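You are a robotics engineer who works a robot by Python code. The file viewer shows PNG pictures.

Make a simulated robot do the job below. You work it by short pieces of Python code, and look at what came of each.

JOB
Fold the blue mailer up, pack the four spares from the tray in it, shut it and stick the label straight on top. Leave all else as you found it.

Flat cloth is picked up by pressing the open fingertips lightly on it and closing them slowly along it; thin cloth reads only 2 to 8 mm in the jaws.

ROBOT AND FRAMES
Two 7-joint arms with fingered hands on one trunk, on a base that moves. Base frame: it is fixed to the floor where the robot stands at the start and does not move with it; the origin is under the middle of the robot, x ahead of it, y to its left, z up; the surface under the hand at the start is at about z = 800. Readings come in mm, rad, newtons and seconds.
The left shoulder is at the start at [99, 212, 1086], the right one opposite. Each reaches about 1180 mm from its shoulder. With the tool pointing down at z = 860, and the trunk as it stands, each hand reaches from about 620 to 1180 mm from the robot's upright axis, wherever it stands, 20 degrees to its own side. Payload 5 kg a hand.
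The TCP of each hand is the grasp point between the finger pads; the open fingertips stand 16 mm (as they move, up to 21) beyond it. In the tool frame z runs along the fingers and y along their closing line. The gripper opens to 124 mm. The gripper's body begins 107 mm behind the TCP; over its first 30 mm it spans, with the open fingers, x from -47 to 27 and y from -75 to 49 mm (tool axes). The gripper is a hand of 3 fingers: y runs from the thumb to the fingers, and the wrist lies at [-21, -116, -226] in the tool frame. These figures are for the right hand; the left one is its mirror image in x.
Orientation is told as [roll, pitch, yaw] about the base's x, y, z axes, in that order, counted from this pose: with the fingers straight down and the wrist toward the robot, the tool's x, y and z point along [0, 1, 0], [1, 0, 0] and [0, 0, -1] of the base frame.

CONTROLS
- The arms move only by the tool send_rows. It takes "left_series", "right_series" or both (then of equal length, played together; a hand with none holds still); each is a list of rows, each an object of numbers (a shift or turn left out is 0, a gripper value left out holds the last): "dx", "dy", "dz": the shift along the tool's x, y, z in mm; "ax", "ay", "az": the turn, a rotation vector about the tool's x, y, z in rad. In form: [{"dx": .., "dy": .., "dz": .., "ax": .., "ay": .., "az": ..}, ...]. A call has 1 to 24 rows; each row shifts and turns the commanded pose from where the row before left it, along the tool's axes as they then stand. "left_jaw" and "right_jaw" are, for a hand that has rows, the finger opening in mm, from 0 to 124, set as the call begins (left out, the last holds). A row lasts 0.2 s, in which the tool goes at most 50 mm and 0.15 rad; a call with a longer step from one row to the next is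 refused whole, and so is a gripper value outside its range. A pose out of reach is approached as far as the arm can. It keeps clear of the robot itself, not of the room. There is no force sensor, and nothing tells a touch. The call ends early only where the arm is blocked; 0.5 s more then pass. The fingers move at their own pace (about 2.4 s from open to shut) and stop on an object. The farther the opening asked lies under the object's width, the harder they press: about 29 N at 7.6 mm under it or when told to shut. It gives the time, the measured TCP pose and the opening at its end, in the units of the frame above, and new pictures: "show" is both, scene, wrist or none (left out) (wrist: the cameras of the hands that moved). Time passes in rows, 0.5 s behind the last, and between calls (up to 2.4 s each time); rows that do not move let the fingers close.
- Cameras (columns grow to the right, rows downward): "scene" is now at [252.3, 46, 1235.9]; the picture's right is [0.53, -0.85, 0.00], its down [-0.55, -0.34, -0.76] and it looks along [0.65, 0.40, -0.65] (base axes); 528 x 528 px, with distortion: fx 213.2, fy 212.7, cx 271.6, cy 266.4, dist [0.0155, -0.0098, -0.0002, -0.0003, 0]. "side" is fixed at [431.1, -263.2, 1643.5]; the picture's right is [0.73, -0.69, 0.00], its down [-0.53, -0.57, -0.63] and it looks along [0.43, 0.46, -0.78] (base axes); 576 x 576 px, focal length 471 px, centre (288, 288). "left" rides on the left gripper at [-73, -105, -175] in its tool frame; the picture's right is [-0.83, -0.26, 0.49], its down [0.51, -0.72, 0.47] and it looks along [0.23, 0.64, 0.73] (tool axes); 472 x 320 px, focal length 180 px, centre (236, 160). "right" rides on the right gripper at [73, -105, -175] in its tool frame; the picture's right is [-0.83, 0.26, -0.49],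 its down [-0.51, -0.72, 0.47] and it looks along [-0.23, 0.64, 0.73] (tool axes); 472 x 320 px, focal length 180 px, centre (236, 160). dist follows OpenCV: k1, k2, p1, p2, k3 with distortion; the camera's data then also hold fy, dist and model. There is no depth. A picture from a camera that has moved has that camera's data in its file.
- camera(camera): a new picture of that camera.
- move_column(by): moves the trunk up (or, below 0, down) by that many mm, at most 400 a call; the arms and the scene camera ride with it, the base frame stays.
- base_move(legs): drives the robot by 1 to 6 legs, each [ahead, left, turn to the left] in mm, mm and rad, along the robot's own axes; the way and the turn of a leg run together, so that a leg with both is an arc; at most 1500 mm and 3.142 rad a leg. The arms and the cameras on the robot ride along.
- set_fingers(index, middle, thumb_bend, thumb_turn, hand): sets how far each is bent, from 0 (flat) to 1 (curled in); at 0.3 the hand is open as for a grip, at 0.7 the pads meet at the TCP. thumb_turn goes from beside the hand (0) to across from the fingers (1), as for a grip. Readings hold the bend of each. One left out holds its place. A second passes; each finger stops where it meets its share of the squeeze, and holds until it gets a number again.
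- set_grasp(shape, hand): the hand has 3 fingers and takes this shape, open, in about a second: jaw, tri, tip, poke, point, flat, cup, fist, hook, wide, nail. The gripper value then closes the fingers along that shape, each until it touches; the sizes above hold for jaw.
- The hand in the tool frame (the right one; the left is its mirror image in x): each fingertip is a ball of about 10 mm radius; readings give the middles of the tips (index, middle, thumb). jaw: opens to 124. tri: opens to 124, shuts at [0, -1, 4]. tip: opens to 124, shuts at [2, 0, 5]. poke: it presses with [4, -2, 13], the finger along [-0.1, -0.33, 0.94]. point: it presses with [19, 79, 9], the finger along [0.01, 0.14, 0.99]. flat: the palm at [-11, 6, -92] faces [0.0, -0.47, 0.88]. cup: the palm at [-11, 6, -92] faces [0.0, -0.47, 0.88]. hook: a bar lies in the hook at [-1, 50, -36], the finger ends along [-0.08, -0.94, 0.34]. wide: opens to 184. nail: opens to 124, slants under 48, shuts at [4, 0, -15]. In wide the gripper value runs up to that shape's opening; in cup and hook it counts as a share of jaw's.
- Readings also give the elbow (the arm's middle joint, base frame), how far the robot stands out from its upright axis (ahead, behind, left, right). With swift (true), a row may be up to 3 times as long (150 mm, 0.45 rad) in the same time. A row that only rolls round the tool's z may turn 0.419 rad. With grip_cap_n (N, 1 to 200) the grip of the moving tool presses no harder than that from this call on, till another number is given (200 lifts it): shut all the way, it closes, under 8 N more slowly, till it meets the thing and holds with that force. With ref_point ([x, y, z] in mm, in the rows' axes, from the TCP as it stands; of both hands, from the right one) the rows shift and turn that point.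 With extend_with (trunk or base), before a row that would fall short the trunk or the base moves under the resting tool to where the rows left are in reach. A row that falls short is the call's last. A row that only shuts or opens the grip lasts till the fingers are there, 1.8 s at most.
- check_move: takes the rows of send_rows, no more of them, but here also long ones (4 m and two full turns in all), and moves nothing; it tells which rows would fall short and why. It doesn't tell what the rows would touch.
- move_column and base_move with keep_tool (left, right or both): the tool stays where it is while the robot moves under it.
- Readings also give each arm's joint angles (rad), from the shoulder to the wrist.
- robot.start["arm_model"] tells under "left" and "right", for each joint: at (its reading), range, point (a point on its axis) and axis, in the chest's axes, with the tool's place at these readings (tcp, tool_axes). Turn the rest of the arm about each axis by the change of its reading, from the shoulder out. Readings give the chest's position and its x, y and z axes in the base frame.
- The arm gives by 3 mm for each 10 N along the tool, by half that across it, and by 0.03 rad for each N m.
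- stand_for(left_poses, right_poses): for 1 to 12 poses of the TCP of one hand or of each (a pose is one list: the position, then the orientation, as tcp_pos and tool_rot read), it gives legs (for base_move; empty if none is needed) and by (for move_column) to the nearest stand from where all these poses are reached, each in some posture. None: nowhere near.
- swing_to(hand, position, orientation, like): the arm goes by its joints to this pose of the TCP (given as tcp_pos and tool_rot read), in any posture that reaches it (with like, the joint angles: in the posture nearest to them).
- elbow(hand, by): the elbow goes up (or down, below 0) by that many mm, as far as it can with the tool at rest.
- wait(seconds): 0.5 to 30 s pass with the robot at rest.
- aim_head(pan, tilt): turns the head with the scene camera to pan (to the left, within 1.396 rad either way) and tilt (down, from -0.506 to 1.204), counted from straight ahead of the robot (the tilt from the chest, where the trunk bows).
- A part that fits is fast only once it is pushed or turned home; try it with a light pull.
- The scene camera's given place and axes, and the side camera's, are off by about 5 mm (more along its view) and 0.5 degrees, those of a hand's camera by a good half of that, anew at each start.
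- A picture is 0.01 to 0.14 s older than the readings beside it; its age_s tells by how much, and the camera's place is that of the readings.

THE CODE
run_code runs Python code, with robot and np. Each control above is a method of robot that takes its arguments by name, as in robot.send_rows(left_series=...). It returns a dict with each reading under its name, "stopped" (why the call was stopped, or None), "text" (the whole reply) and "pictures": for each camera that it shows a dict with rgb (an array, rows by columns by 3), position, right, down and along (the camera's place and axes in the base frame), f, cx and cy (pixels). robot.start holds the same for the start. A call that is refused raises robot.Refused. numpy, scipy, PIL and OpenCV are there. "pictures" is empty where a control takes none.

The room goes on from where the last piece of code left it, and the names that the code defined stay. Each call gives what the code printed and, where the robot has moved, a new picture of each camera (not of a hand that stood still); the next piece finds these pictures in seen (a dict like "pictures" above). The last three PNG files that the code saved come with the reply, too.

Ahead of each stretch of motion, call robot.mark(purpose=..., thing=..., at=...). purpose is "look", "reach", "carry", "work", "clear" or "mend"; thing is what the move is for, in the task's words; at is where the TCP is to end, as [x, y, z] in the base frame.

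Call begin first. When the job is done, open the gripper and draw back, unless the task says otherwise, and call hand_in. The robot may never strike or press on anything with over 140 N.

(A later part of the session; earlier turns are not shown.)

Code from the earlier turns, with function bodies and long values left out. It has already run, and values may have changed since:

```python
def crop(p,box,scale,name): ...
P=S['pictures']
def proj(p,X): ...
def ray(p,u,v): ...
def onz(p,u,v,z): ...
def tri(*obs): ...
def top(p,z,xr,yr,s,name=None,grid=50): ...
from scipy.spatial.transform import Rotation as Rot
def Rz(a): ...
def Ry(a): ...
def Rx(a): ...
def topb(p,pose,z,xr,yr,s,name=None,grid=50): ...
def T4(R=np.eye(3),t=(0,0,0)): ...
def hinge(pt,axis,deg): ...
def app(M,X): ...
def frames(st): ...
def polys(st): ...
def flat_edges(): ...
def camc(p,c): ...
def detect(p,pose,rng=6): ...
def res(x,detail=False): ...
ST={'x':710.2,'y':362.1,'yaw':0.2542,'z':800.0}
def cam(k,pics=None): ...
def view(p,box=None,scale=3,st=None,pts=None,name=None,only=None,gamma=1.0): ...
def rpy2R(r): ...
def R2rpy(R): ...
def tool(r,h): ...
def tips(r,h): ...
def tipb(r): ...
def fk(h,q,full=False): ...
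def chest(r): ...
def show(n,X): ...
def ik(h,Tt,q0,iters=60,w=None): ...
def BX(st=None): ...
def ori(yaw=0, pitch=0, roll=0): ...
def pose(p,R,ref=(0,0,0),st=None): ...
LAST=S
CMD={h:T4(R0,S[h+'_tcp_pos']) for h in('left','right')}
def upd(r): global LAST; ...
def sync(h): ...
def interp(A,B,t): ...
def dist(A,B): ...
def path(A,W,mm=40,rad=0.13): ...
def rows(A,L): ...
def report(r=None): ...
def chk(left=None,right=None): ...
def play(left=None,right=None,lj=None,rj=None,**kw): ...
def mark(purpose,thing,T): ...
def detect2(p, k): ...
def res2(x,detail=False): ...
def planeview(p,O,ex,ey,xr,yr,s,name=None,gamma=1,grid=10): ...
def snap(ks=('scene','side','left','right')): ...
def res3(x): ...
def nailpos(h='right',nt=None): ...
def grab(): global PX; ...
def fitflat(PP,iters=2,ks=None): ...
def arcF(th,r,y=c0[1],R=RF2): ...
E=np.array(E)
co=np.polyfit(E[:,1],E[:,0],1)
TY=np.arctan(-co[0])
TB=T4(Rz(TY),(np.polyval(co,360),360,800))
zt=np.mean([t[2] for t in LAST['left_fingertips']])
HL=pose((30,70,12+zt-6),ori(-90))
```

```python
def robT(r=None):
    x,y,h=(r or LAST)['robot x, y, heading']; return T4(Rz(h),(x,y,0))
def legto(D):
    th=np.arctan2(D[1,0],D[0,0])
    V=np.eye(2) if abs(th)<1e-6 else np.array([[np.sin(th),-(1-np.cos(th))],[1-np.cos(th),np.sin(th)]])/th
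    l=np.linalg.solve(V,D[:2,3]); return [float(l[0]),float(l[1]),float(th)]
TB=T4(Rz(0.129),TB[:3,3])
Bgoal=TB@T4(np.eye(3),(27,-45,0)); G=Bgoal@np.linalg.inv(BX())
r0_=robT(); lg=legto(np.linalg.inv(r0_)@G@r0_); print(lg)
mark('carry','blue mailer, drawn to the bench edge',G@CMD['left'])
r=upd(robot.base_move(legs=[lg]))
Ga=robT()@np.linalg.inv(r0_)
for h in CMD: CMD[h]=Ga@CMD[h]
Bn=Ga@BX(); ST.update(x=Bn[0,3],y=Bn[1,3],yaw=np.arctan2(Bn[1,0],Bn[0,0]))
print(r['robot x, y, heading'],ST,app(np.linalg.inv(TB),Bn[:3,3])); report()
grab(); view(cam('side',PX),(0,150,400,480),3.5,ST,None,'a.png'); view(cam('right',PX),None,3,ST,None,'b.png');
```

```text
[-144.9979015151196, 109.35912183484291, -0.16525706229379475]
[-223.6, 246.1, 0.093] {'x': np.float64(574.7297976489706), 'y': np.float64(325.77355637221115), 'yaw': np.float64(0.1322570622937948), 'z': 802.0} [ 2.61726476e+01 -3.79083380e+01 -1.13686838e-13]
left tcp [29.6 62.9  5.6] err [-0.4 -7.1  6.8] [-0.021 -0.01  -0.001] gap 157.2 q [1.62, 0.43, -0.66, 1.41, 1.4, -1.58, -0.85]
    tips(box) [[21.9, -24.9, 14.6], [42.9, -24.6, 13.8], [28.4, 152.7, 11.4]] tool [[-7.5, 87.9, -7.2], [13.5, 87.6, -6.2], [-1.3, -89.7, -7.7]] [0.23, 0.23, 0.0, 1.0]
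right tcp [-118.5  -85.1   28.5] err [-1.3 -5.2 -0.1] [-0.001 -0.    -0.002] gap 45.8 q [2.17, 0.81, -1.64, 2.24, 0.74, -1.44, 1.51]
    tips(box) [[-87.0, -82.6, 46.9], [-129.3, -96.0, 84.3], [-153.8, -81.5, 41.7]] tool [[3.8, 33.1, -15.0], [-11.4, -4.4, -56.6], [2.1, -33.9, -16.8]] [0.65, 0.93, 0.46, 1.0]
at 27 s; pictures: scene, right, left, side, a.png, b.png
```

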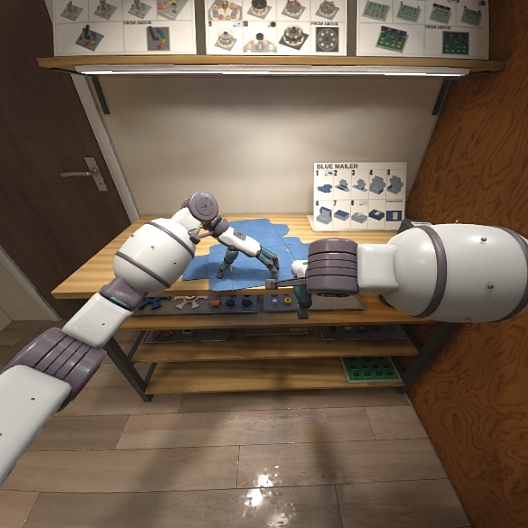

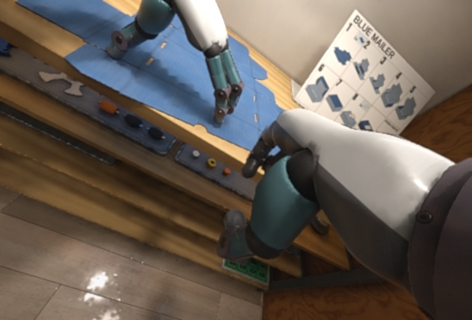

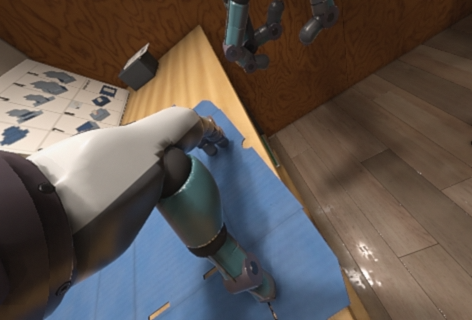

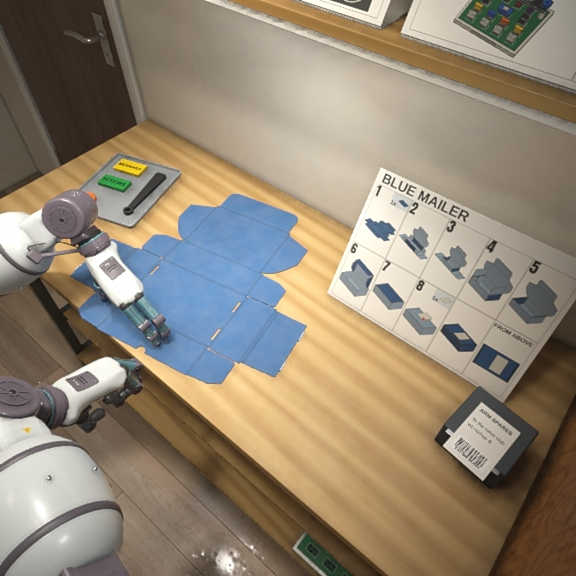

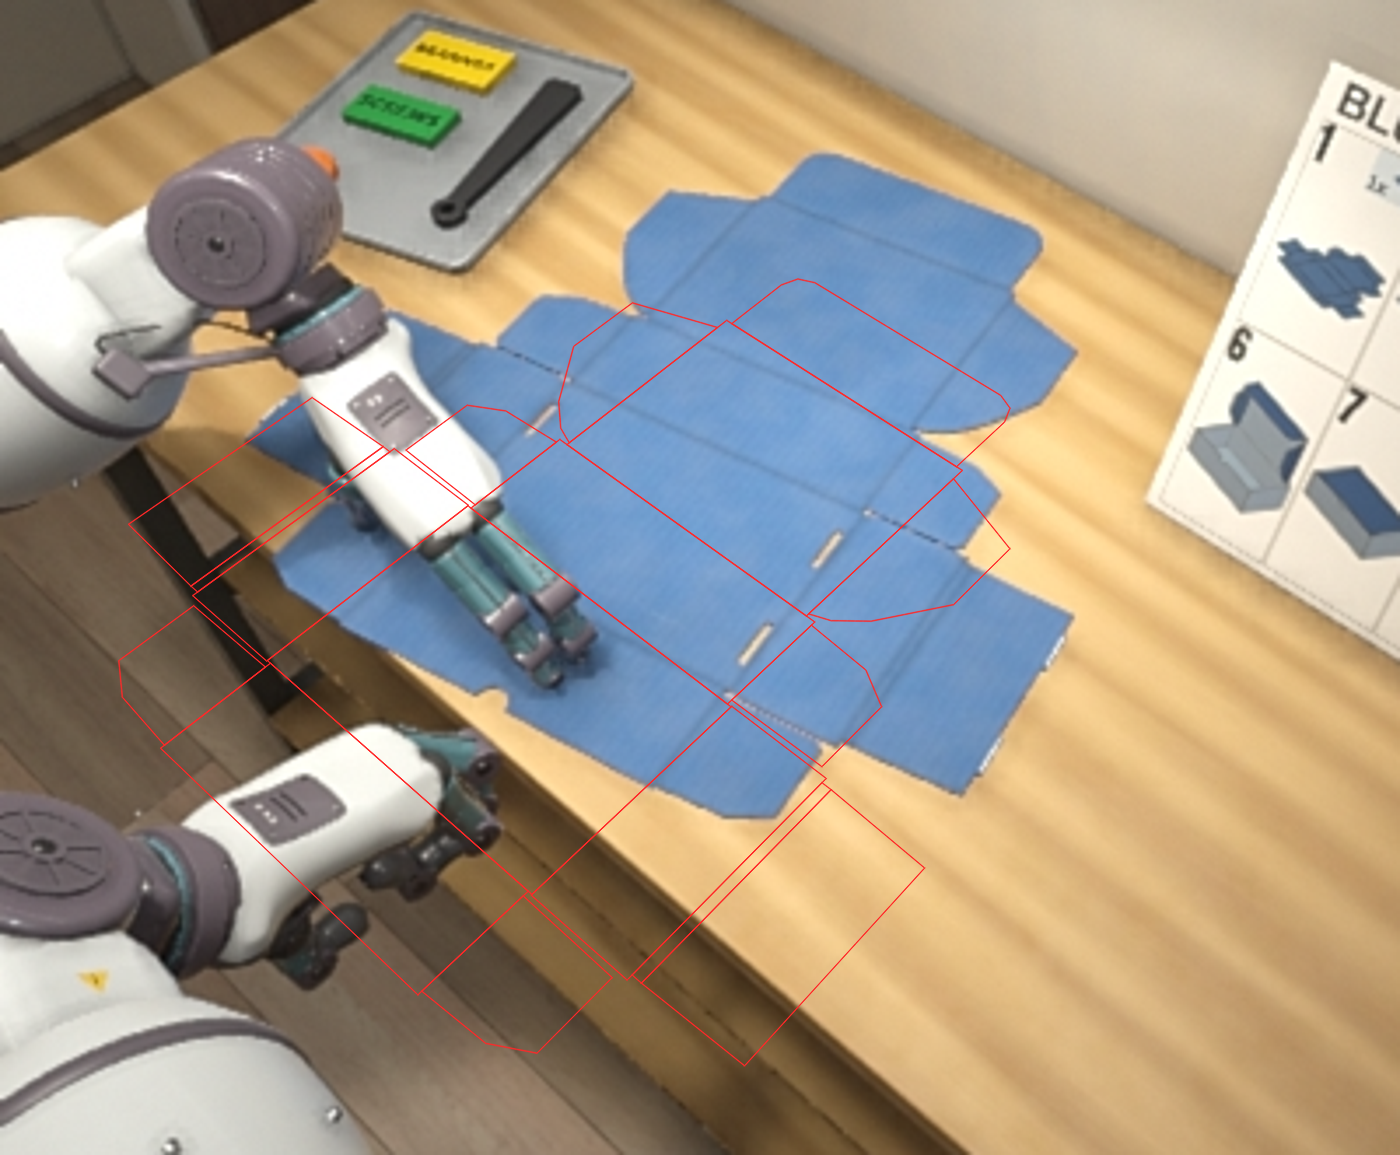

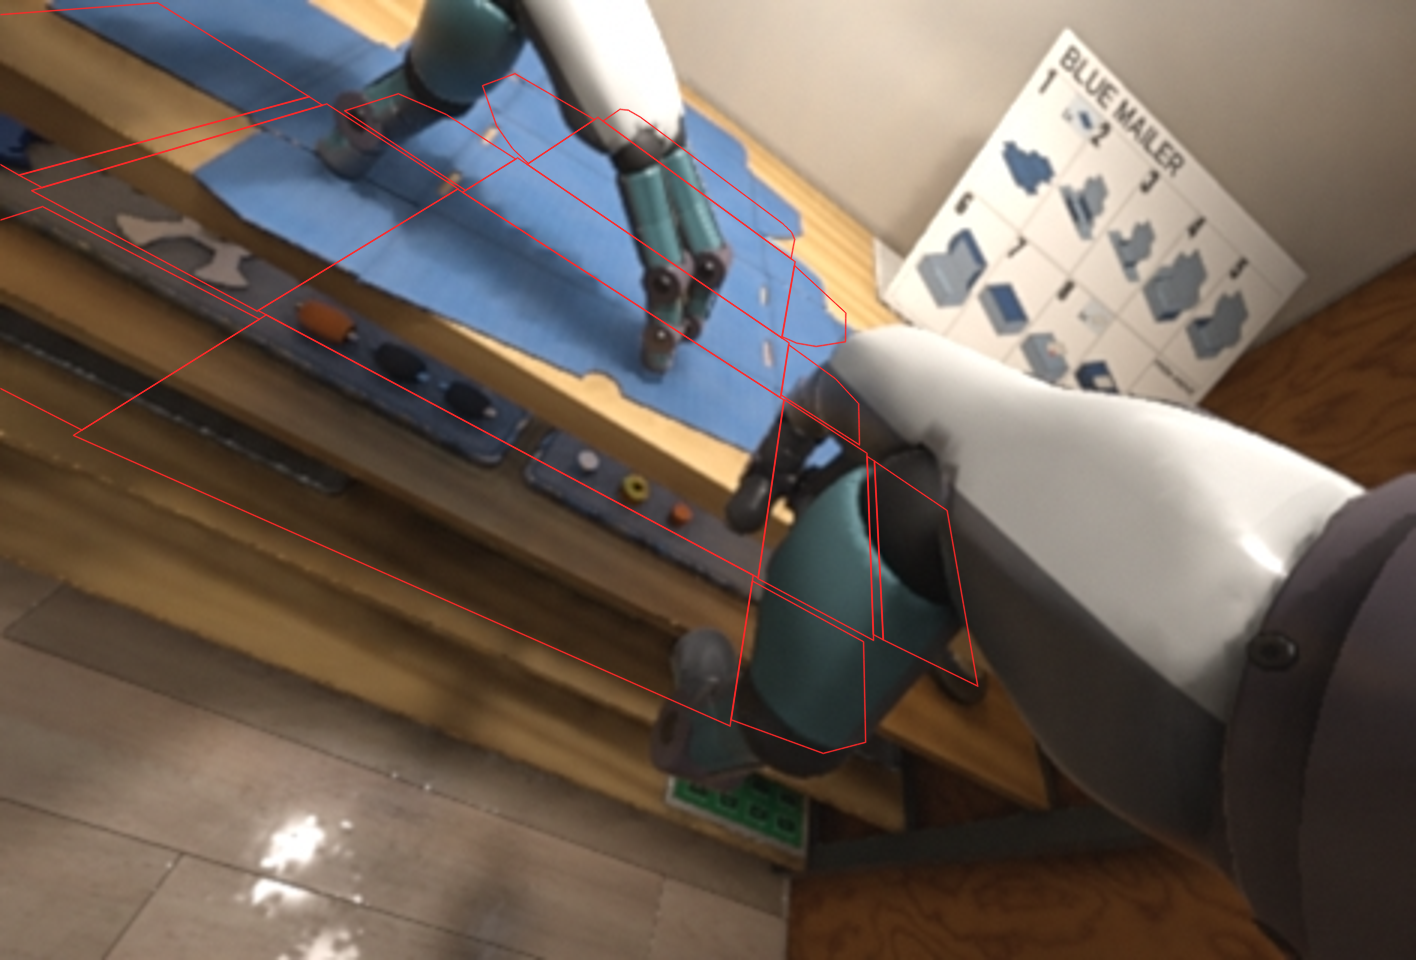

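```python
ST.update(x=714.3,y=366.4,yaw=0.2943); fitflat(PX,3)
# resync commanded poses after the base move
sync('right'); Tl=tool(LAST,'left'); CMD['left']=T4(CMD['left'][:3,:3],[Tl[0,3],Tl[1,3],CMD['left'][2,3]])
print(robot.check_move(left_series=[{}],right_series=[{}])['text']); print(np.round(app(CMD['left'],LAST['left_fingertips']),1),np.round(app(CMD['right'],LAST['right_fingertips']),1))
topb(cam('side',PX),(ST['x'],ST['y'],ST['yaw']),802,(-180,400),(-350,550),1.6,'a.png',50)
IN=np.array([3.8,30.5,-2.0])
Rr=path(CMD['right'],[pose((60,-235,40),ori(-3,-8),IN),pose((88,-235,0),ori(-3,-8),IN)],45); chk(None,Rr)
```

```text
[7.079117e+02 3.633817e+02 3.134000e-01] 110 0.57
every row is in reach
left fingertips at the last pose, as now bent (base frame): [[599.0, 305.0, 813.0], [621.0, 308.0, 812.0], [582.0, 482.0, 811.0]]
right fingertips at the last pose, as now bent (base frame): [[500.0, 232.0, 847.0], [461.0, 214.0, 885.0], [434.0, 226.0, 843.0]]
[[600.  303.9 806. ]
 [620.7 306.9 805. ]
 [582.7 480.7 806.5]] [[499.4 232.4 846.9]
 [459.3 213.6 884.3]
 [433.  224.7 841.7]]
every row is in reach
right fingertips at the last pose, as now bent (base frame): [[869.0, 169.0, 812.0], [844.0, 146.0, 859.0], [806.0, 151.0, 823.0]]
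at 27 s; pictures: scene, side, a.png
```

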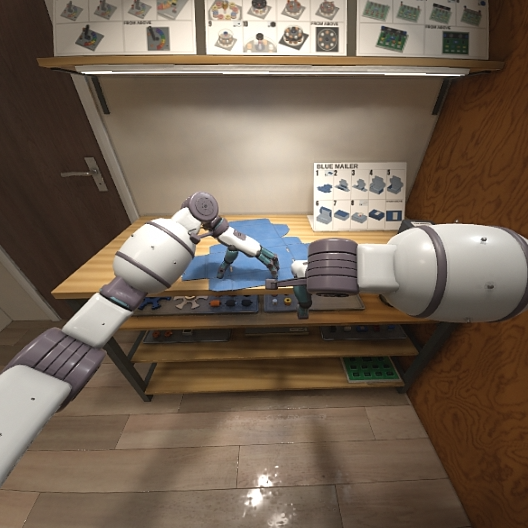

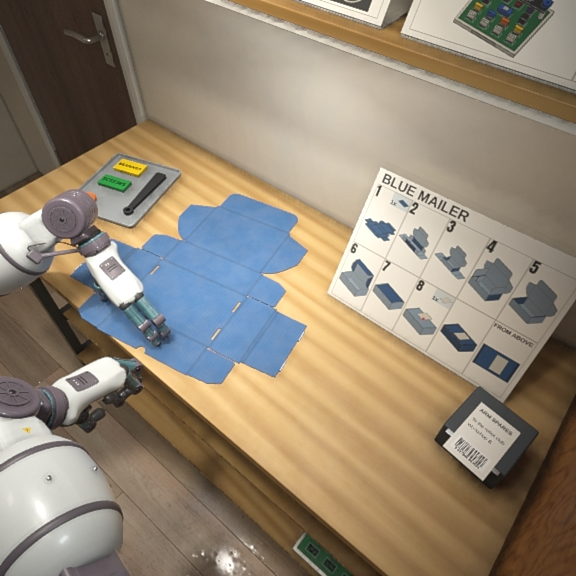

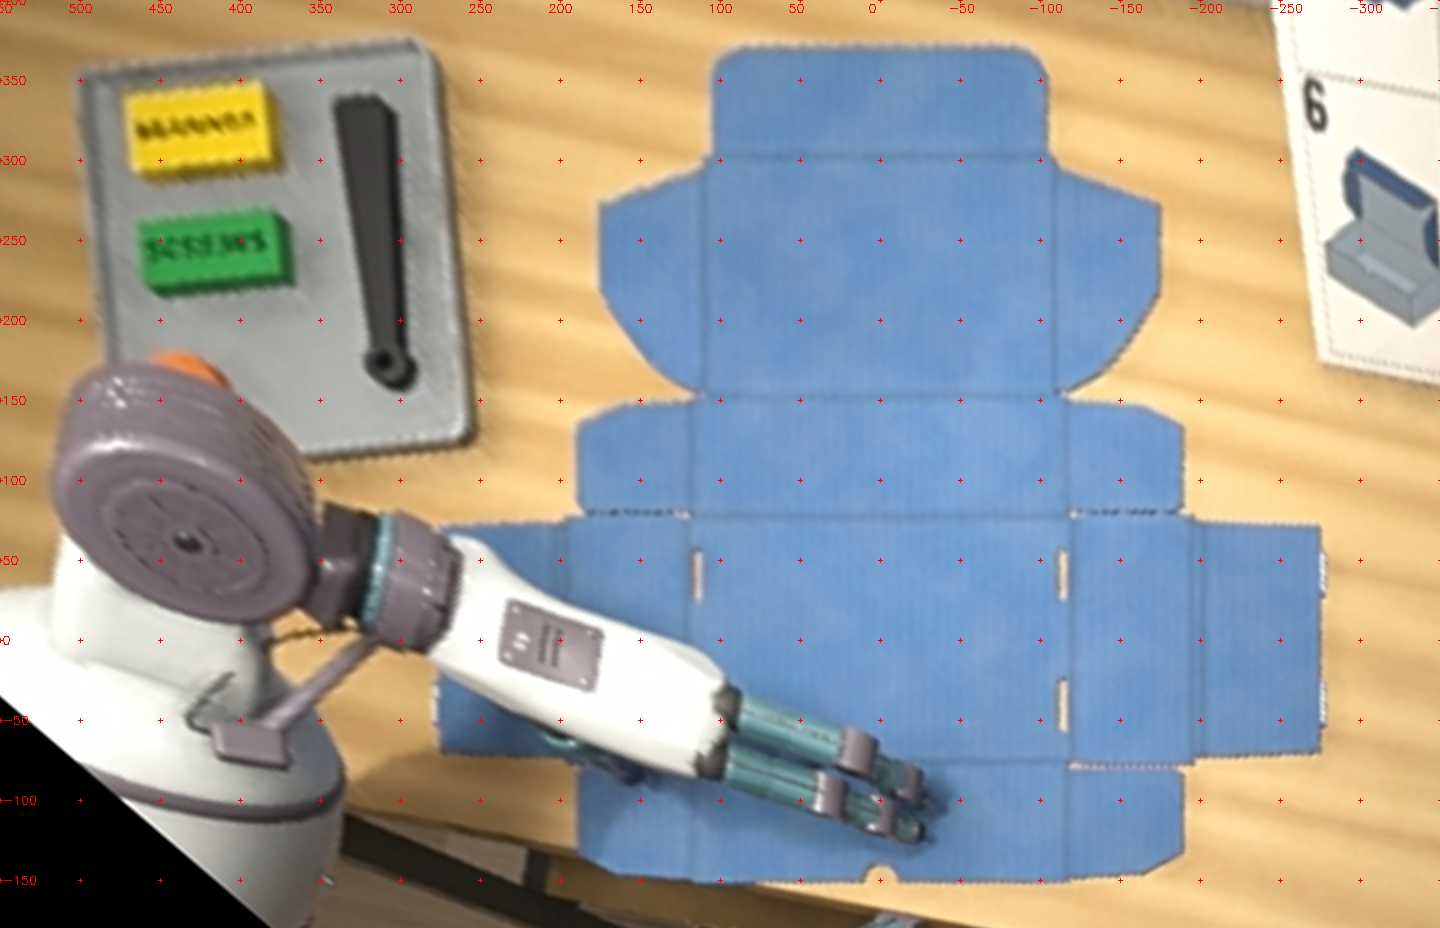

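```python
import re
def truecmd(h,verbose=True):
    offs=[(0,0,0),(0,0,-120.3),(80.4,0,-60.6),(-80.2,0,-60.1),(0,70.7,-50.4),(0,-50.5,-80.8)]
    A=[];B=[]
    for o in offs:
        t=robot.check_move(**{h+'_series':[dict(dx=o[0],dy=o[1],dz=o[2])]})['text']
        if not t.startswith('every row'): continue
        B+=eval(re.search(r'\(base frame\): (\[\[.*?\]\])',t).group(1)); A+=list(np.array(LAST[h+'_fingertips'])+o)
    A=np.array(A);B=np.array(B); R,_=Rot.align_vectors(B-B.mean(0),A-A.mean(0)); R=R.as_matrix()
    T=T4(R,B.mean(0)-R@A.mean(0))
    if verbose: print(h,len(A)//3,'shift from my record',np.round(T[:3,3]-CMD[h][:3,3],1),np.round(Rot.from_matrix(R@CMD[h][:3,:3].T).as_rotvec(),3))
    CMD[h]=T
truecmd('left');truecmd('right')
HL=pose((30,50,-1),ori(-90))
L=path(CMD['left'],[pose((-85,55,22),ori(-96)),pose((15,50,22),ori(-90)),pose((30,50,9),ori(-90))],35)+path(pose((30,50,9),ori(-90)),[HL],5)
mark('reach','floor of the blue mailer, to draw it to the edge',HL)
play(L); report()
Bgoal=TB@T4(np.eye(3),(27,-40,0)); B0=BX(); rel=np.linalg.inv(B0)@HL
DR=[interp(B0,Bgoal,t)@rel for t in np.linspace(0,1,13)[1:]]
mark('carry','blue mailer, drawn to the bench edge',DR[-1])
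play(DR[:3]); report()
B1=interp(B0,Bgoal,0.25); S1=dict(ST,x=B1[0,3],y=B1[1,3],yaw=np.arctan2(B1[1,0],B1[0,0]))
grab(); view(cam('side',PX),(0,150,400,480),3.5,S1,None,'a.png');
```

```text
left 6 shift from my record [-0.3  1.1  5.7] [-0.018 -0.009  0.001]
right 6 shift from my record [0.8 0.7 0.9] [ 0.003  0.004 -0.002]
left tcp [30.7 47.   4.5] err [ 0.7 -3.   5.5] [-0.017 -0.006 -0.005] gap 157.6 q [1.79, 0.28, -0.67, 0.92, 1.31, -1.49, -0.96]
    tips(box) [[22.7, -40.7, 13.1], [45.1, -42.3, 12.3], [30.5, 135.6, 11.1]] tool [[-7.5, 87.9, -7.2], [14.9, 89.4, -6.2], [-0.5, -88.4, -8.1]] [0.23, 0.23, 0.0, 1.0]
right tcp [-269.9  -57.1   28.1] err [-0.7 -0.5 -1.3] [-0.003 -0.001  0.002] gap 45.8 q [2.17, 0.81, -1.64, 2.24, 0.74, -1.44, 1.51]
    tips(box) [[-238.4, -60.3, 46.4], [-282.3, -65.9, 84.0], [-304.0, -47.2, 41.3]] tool [[3.8, 33.1, -15.0], [-11.4, -4.4, -56.6], [2.1, -33.9, -16.8]] [0.65, 0.93, 0.46, 1.0]
left tcp [-0.3 47.8  5.9] err [ 1.9 -1.5  6.9] [-0.016 -0.006  0.001] gap 157.5 q [1.74, 0.31, -0.66, 1.06, 1.32, -1.52, -0.92]
    tips(box) [[-11.8, -39.5, 14.5], [11.5, -43.6, 14.2], [4.1, 137.7, 12.4]] tool [[-7.5, 87.9, -7.2], [16.0, 90.9, -6.7], [0.3, -89.9, -7.9]] [0.23, 0.22, 0.0, 1.0]
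right tcp [-268.3  -58.1   29.3] err [ 0.9 -1.5 -0.1] [-0.003 -0.001  0.002] gap 45.8 q [2.17, 0.81, -1.64, 2.24, 0.74, -1.44, 1.51]
    tips(box) [[-236.8, -61.3, 47.6], [-280.7, -66.9, 85.2], [-302.4, -48.2, 42.5]] tool [[3.8, 33.1, -15.0], [-11.4, -4.4, -56.6], [2.1, -33.9, -16.8]] [0.65, 0.93, 0.46, 1.0]
at 30 s; pictures: scene, left, side, a.png
```

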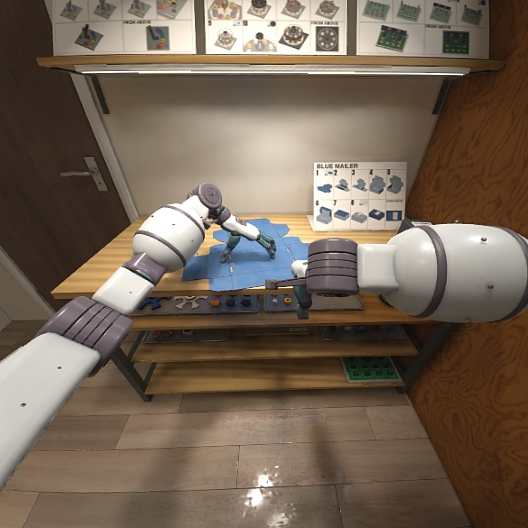

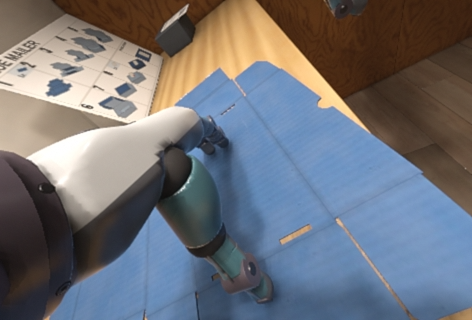

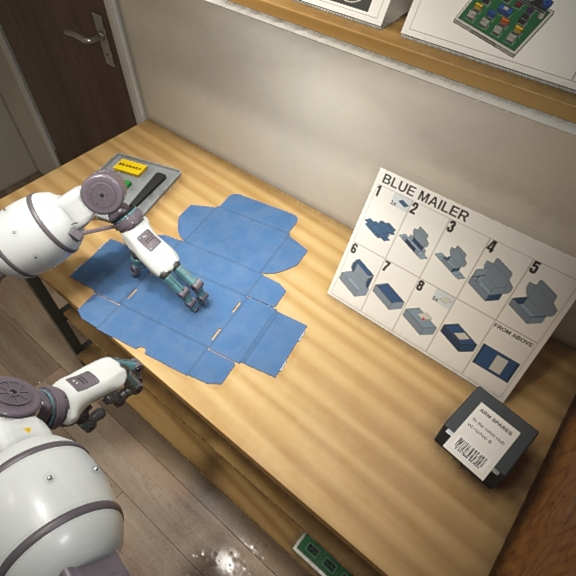

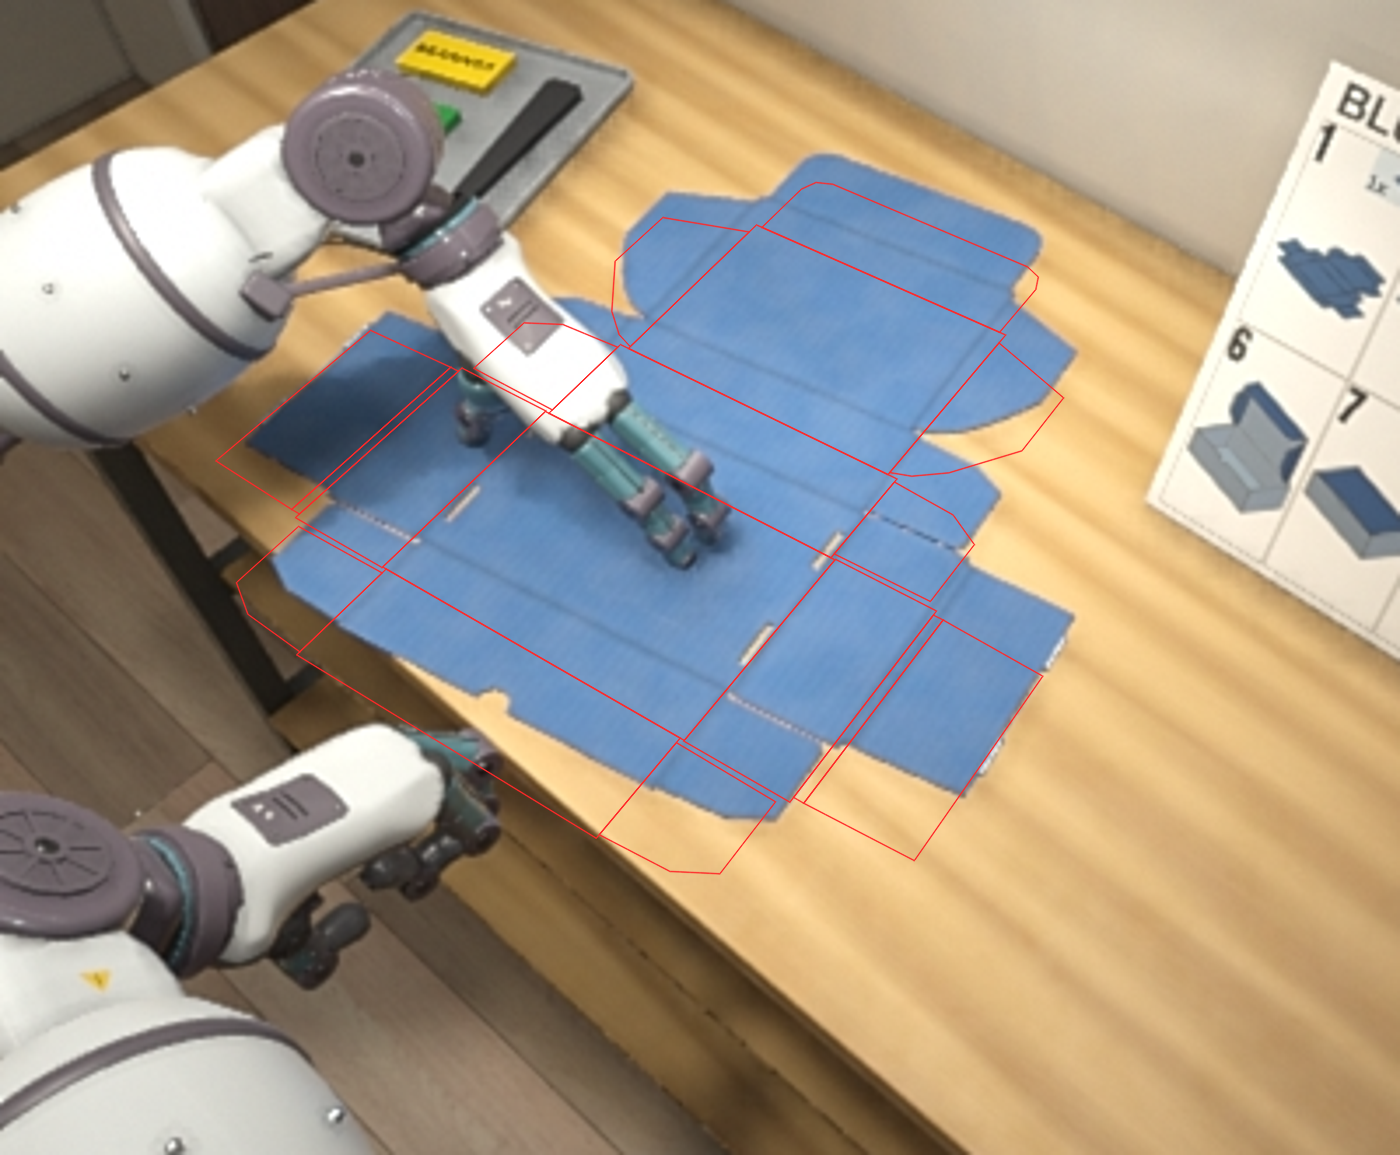

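```python
fitflat(PX,2)
INR=np.array([3.8,27.7,-2.2]); INL=INR*[-1,1,1]; RH=ori(0,-8)
HLa=pose((88,220,28),RH,INL); HRa=pose((88,-225,28),RH,INR)
mark('mend','rear edges of the side panels, as the pads slipped',HRa)
L=path(CMD['left'],[pose((0,60,30),ori(-88)),pose((40,170,50),ori(-35,-5)),HLa],40,0.14)
Rr=path(CMD['right'],[pose((-60,-200,60),ori(0,-2),INR),HRa],40); Rr=path(CMD['right'],[pose((-60,-200,60),ori(0,-2),INR),HRa],30)
chk(L,Rr); play(L,Rr)
r=upd(robot.set_grasp(shape='nail',hand='left'))
play([CMD['left']]*3,lj=46); report()
print(nailpos('left',INL),nailpos('right',INR))
grab(); view(cam('left',PX),None,3,ST,tipb(LAST),'a.png'); view(cam('right',PX),None,3,ST,tipb(LAST),'b.png');
```

```text
[7.073938e+02 3.625409e+02 3.166000e-01] 132 0.96
Traceback (most recent call last):
  File "code27", line 8, in <module>
    chk(L,Rr); play(L,Rr)
    ~~~^^^^^^
  File "code10", line 34, in chk
    print(robot.check_move(**kw)['text'])
          ~~~~~~~~~~~~~~~~^^^^^^
Refused: give rows for one hand, or as many for the one as for the other
at 30 s; pictures: none, as the robot has not moved
```

```python
def retime(A,L,n):
    K=[A]+list(L); out=[]
    for t in np.linspace(0,len(L),n+1)[1:]:
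        i=min(int(t),len(L)-1); out.append(interp(K[i],K[i+1],t-i))
    return out
def smooth(A,W,mm=40,rad=0.13,n=None,rnd=0.3):
    # polyline with rounded corners, evenly timed
    K=[A]+list(W); D=[K[0]]
    for i in range(1,len(K)-1):
        a=interp(K[i],K[i-1],rnd); b=interp(K[i],K[i+1],rnd)
        D+=[interp(interp(a,K[i],t),interp(K[i],b,t),t) for t in np.linspace(0,1,7)]
    D.append(K[-1]); c=np.r_[0,np.cumsum([max(dist(p,q)[0]/mm,dist(p,q)[1]/rad,1e-9) for p,q in zip(D,D[1:])])]
    n=n or max(1,int(np.ceil(c[-1]))); out=[]
    for s in np.linspace(0,c[-1],n+1)[1:]:
        i=min(np.searchsorted(c,s,'right')-1,len(D)-2); out.append(interp(D[i],D[i+1],(s-c[i])/(c[i+1]-c[i])))
    return out
def both(WL,WR,mm=40,rad=0.13,rnd=0.3):
    n=max(len(smooth(CMD['left'],WL,mm,rad,None,rnd)),len(smooth(CMD['right'],WR,mm,rad,None,rnd)))
    return smooth(CMD['left'],WL,mm,rad,n,rnd),smooth(CMD['right'],WR,mm,rad,n,rnd)
L,Rr=both([pose((0,60,30),ori(-88)),pose((40,170,50),ori(-35,-5)),HLa],[pose((-60,-200,60),ori(0,-2),INR),HRa])
chk(L,Rr); play(L,Rr)
r=upd(robot.set_grasp(shape='nail',hand='left'))
play([CMD['left']]*3,lj=46); report()
print(nailpos('left',INL),nailpos('right',INR))
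grab(); view(cam('left',PX),None,3,ST,tipb(LAST),'a.png'); view(cam('right',PX),None,3,ST,tipb(LAST),'b.png');
```

```text
every row is in reach
left fingertips at the last pose, as now bent (base frame): [[783.0, 613.0, 824.0], [778.0, 637.0, 823.0], [613.0, 566.0, 850.0]]
right fingertips at the last pose, as now bent (base frame): [[868.0, 179.0, 840.0], [844.0, 155.0, 887.0], [806.0, 158.0, 852.0]]
left tcp [ 61.6 222.1  29.4] err [ 1.4 -1.7 -0.3] [-0.002 -0.002 -0.002] gap 46.3 q [1.7, 0.51, -0.67, 1.34, 0.62, -1.6, 0.62]
    tips(box) [[96.8, 219.0, 39.7], [65.1, 235.0, 86.2], [29.9, 219.2, 49.5]] tool [[-3.0, 33.4, -15.0], [12.8, -4.4, -56.8], [-3.0, -34.2, -15.5]] [0.65, 0.93, 0.45, 1.0]
right tcp [  62.3 -226.6   30.1] err [2.  2.2 0.4] [ 0.    -0.006  0.009] gap 45.8 q [2.17, 0.4, -1.54, 0.83, 1.43, -1.07, 0.22]
    tips(box) [[97.0, -222.5, 40.5], [65.6, -238.0, 86.8], [30.9, -224.8, 51.3]] tool [[3.8, 33.1, -15.0], [-11.4, -4.4, -56.6], [2.1, -33.9, -16.8]] [0.65, 0.93, 0.46, 1.0]
[ 89.4 218.2  27.8] [  90.  -222.5   28.6]
at 38 s; pictures: scene, right, left, side, a.png, b.png
```

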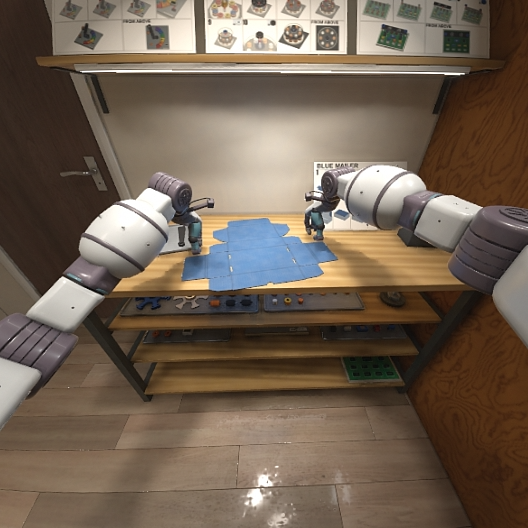

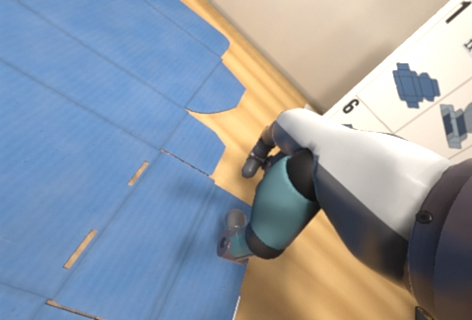

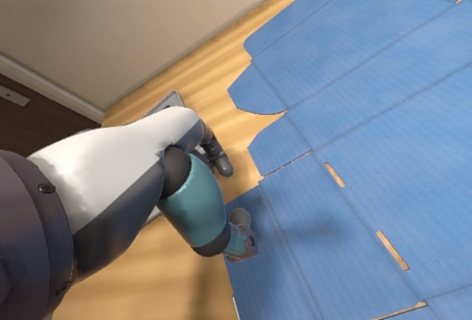

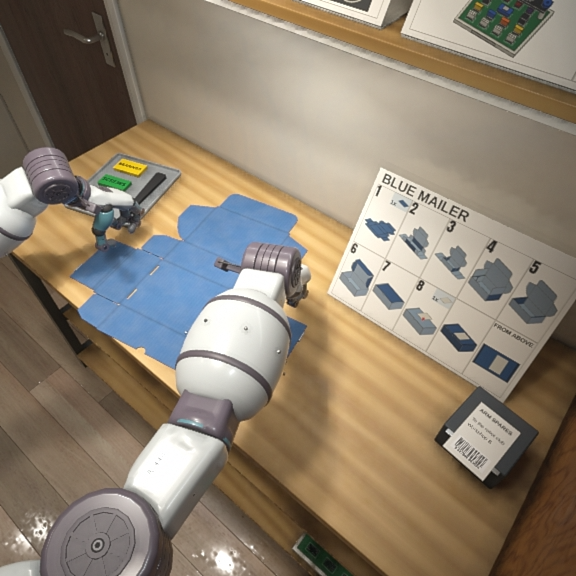

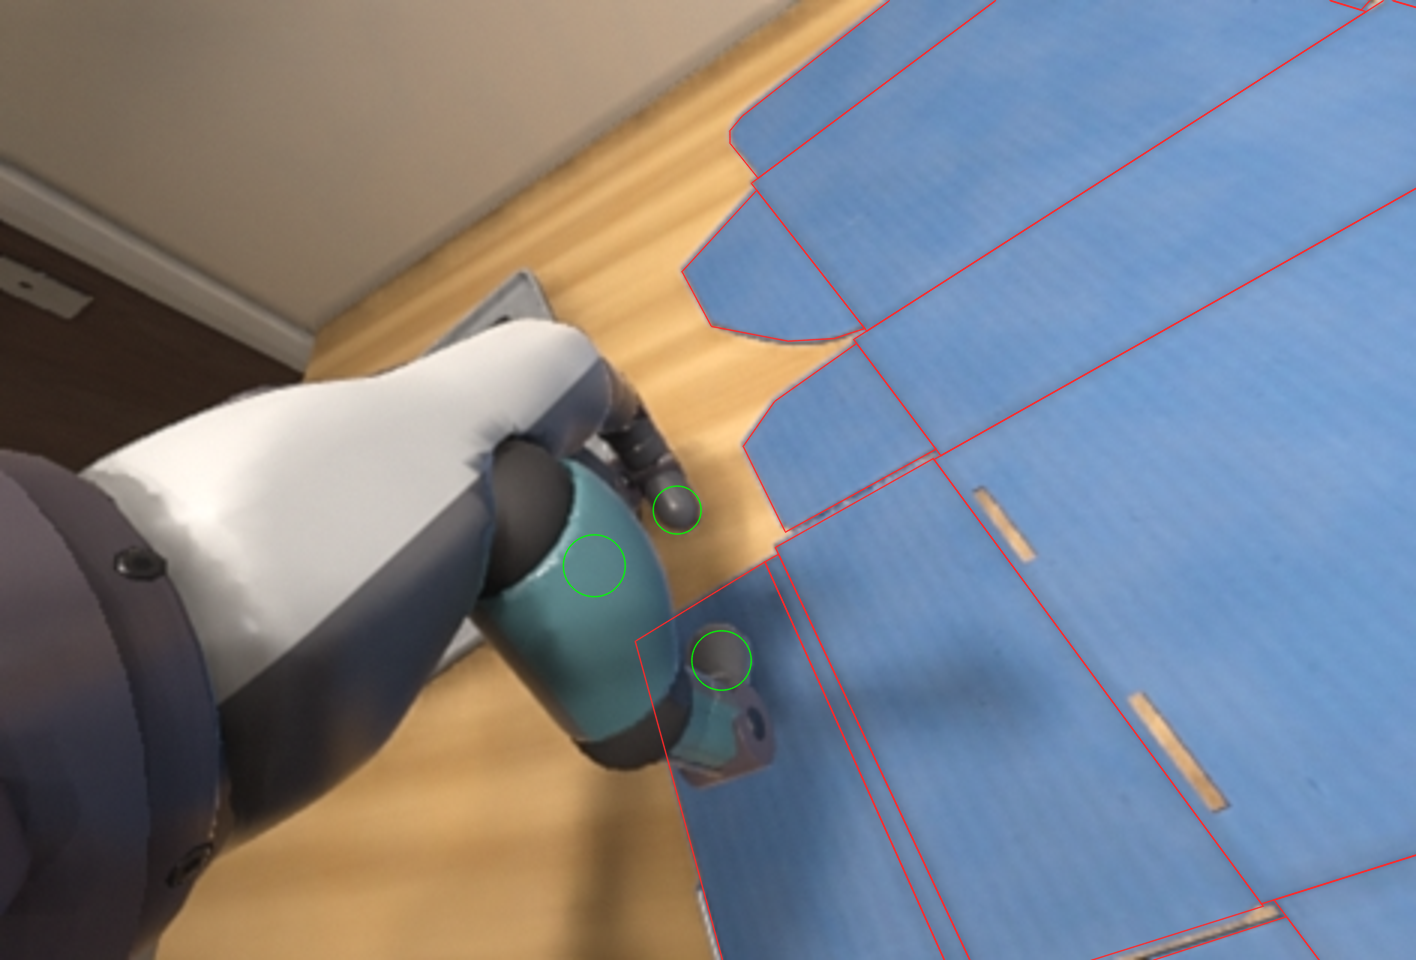

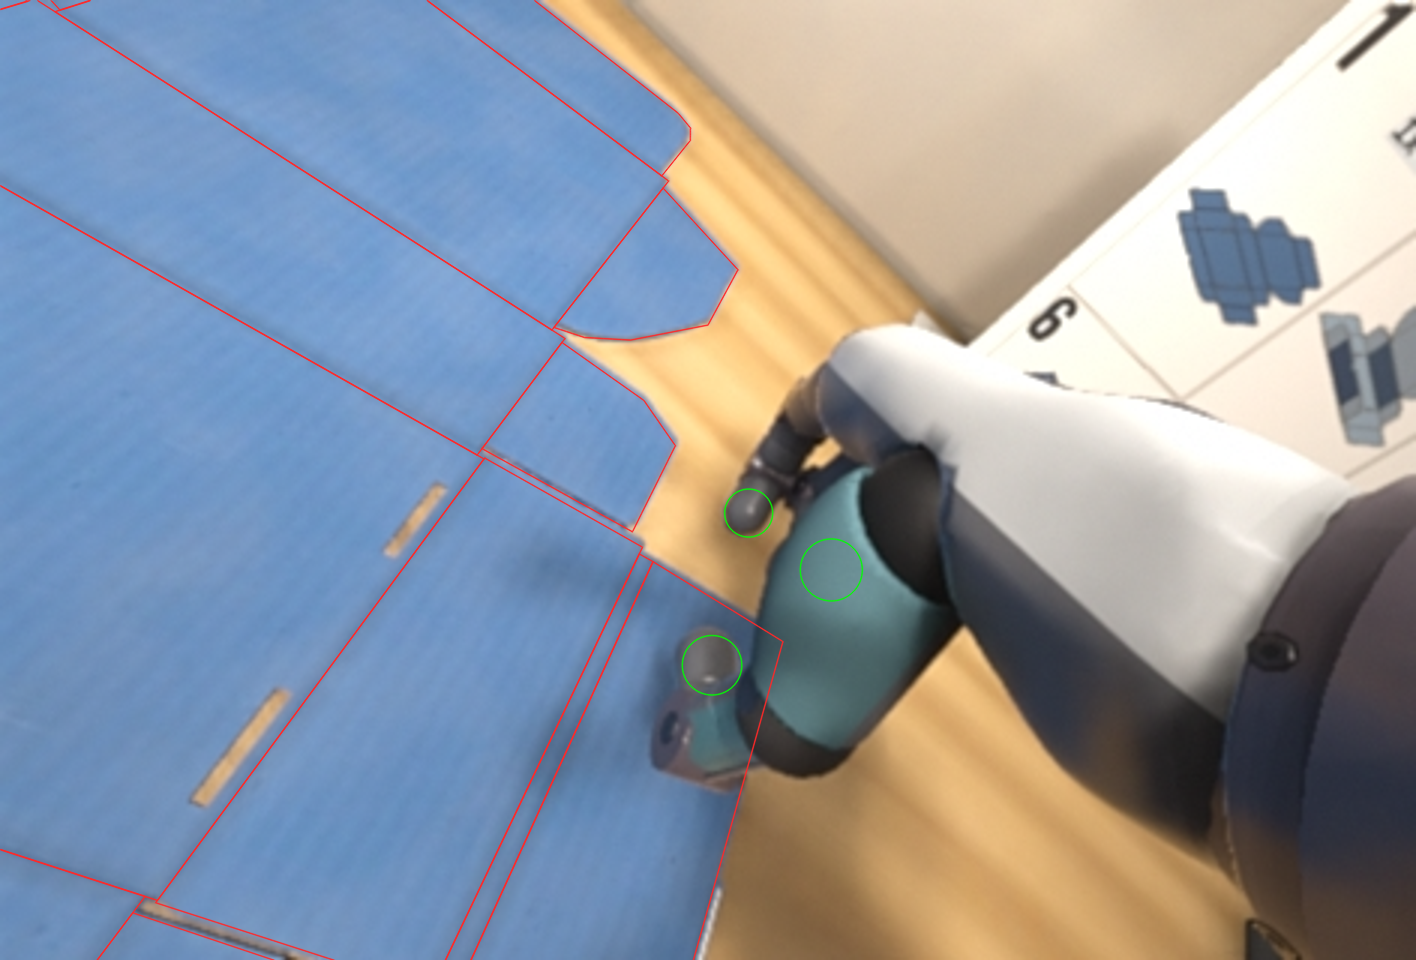

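```python
fitflat(PX,2); B0=BX(); dth=0.129-ST['yaw']
def drawn(t,D): 
    th=dth*t; V=np.array([[np.sin(th),-(1-np.cos(th))],[1-np.cos(th),np.sin(th)]])/th if abs(th)>1e-9 else np.eye(2)
    return B0@T4(Rz(th),(*(V@[-D*t,0]),0))
from scipy.optimize import brentq
D=brentq(lambda D:(np.linalg.inv(TB)@drawn(1,D))[0,3]-27,50,250); print(D,(np.linalg.inv(TB)@drawn(1,D))[:2,3])
relL=np.linalg.inv(B0)@pose((73,220,-2.5),RH,INL); relR=np.linalg.inv(B0)@pose((73,-225,-2.5),RH,INR)
ts=np.linspace(0,1,13)
DL=[drawn(t,D)@relL for t in ts]; DRr=[drawn(t,D)@relR for t in ts]
preL=[pose((87,220,z),RH,INL) for z in(14,4,-2.5)]+[pose((80,220,-2.5),RH,INL)]
preR=[pose((87,-225,z),RH,INR) for z in(14,4,-2.5)]+[pose((80,-225,-2.5),RH,INR)]
mark('carry','blue mailer, drawn to the bench edge',DRr[-1])
play(preL+DL[:4],preR+DRr[:4]); report()
def stof(B): return dict(ST,x=B[0,3],y=B[1,3],yaw=np.arctan2(B[1,0],B[0,0]))
S1=stof(drawn(ts[3],D))
grab(); view(cam('left',PX),None,3,S1,tipb(LAST),'a.png'); view(cam('right',PX),None,3,S1,tipb(LAST),'b.png');
```

```text
[7.076397e+02 3.624312e+02 3.174000e-01] 130 0.79
136.49985750257156 [ 27.         -31.47255243]
left tcp [ 21.9 221.6   0.5] err [ 0.3 -0.6  1.3] [-0.    -0.002 -0.001] gap 46.1 q [1.6, 0.56, -0.68, 1.48, 0.64, -1.6, 0.65]
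    tips(box) [[56.9, 216.9, 10.8], [26.0, 234.2, 57.4], [-9.9, 220.1, 20.6]] tool [[-3.0, 33.4, -15.0], [12.8, -4.4, -56.8], [-3.0, -34.2, -15.5]] [0.65, 0.93, 0.45, 1.0]
right tcp [   3.  -227.3   -0.9] err [ 2.6  2.6 -0.1] [ 0.001 -0.008  0.007] gap 46.1 q [2.14, 0.56, -1.58, 1.13, 1.33, -1.05, 0.45]
    tips(box) [[37.9, -224.9, 9.6], [5.6, -238.9, 55.8], [-28.3, -224.0, 20.2]] tool [[3.8, 33.1, -15.0], [-11.4, -4.4, -56.6], [2.1, -33.9, -16.8]] [0.65, 0.93, 0.46, 1.0]
at 40 s; pictures: scene, right, left, side, a.png, b.png
```

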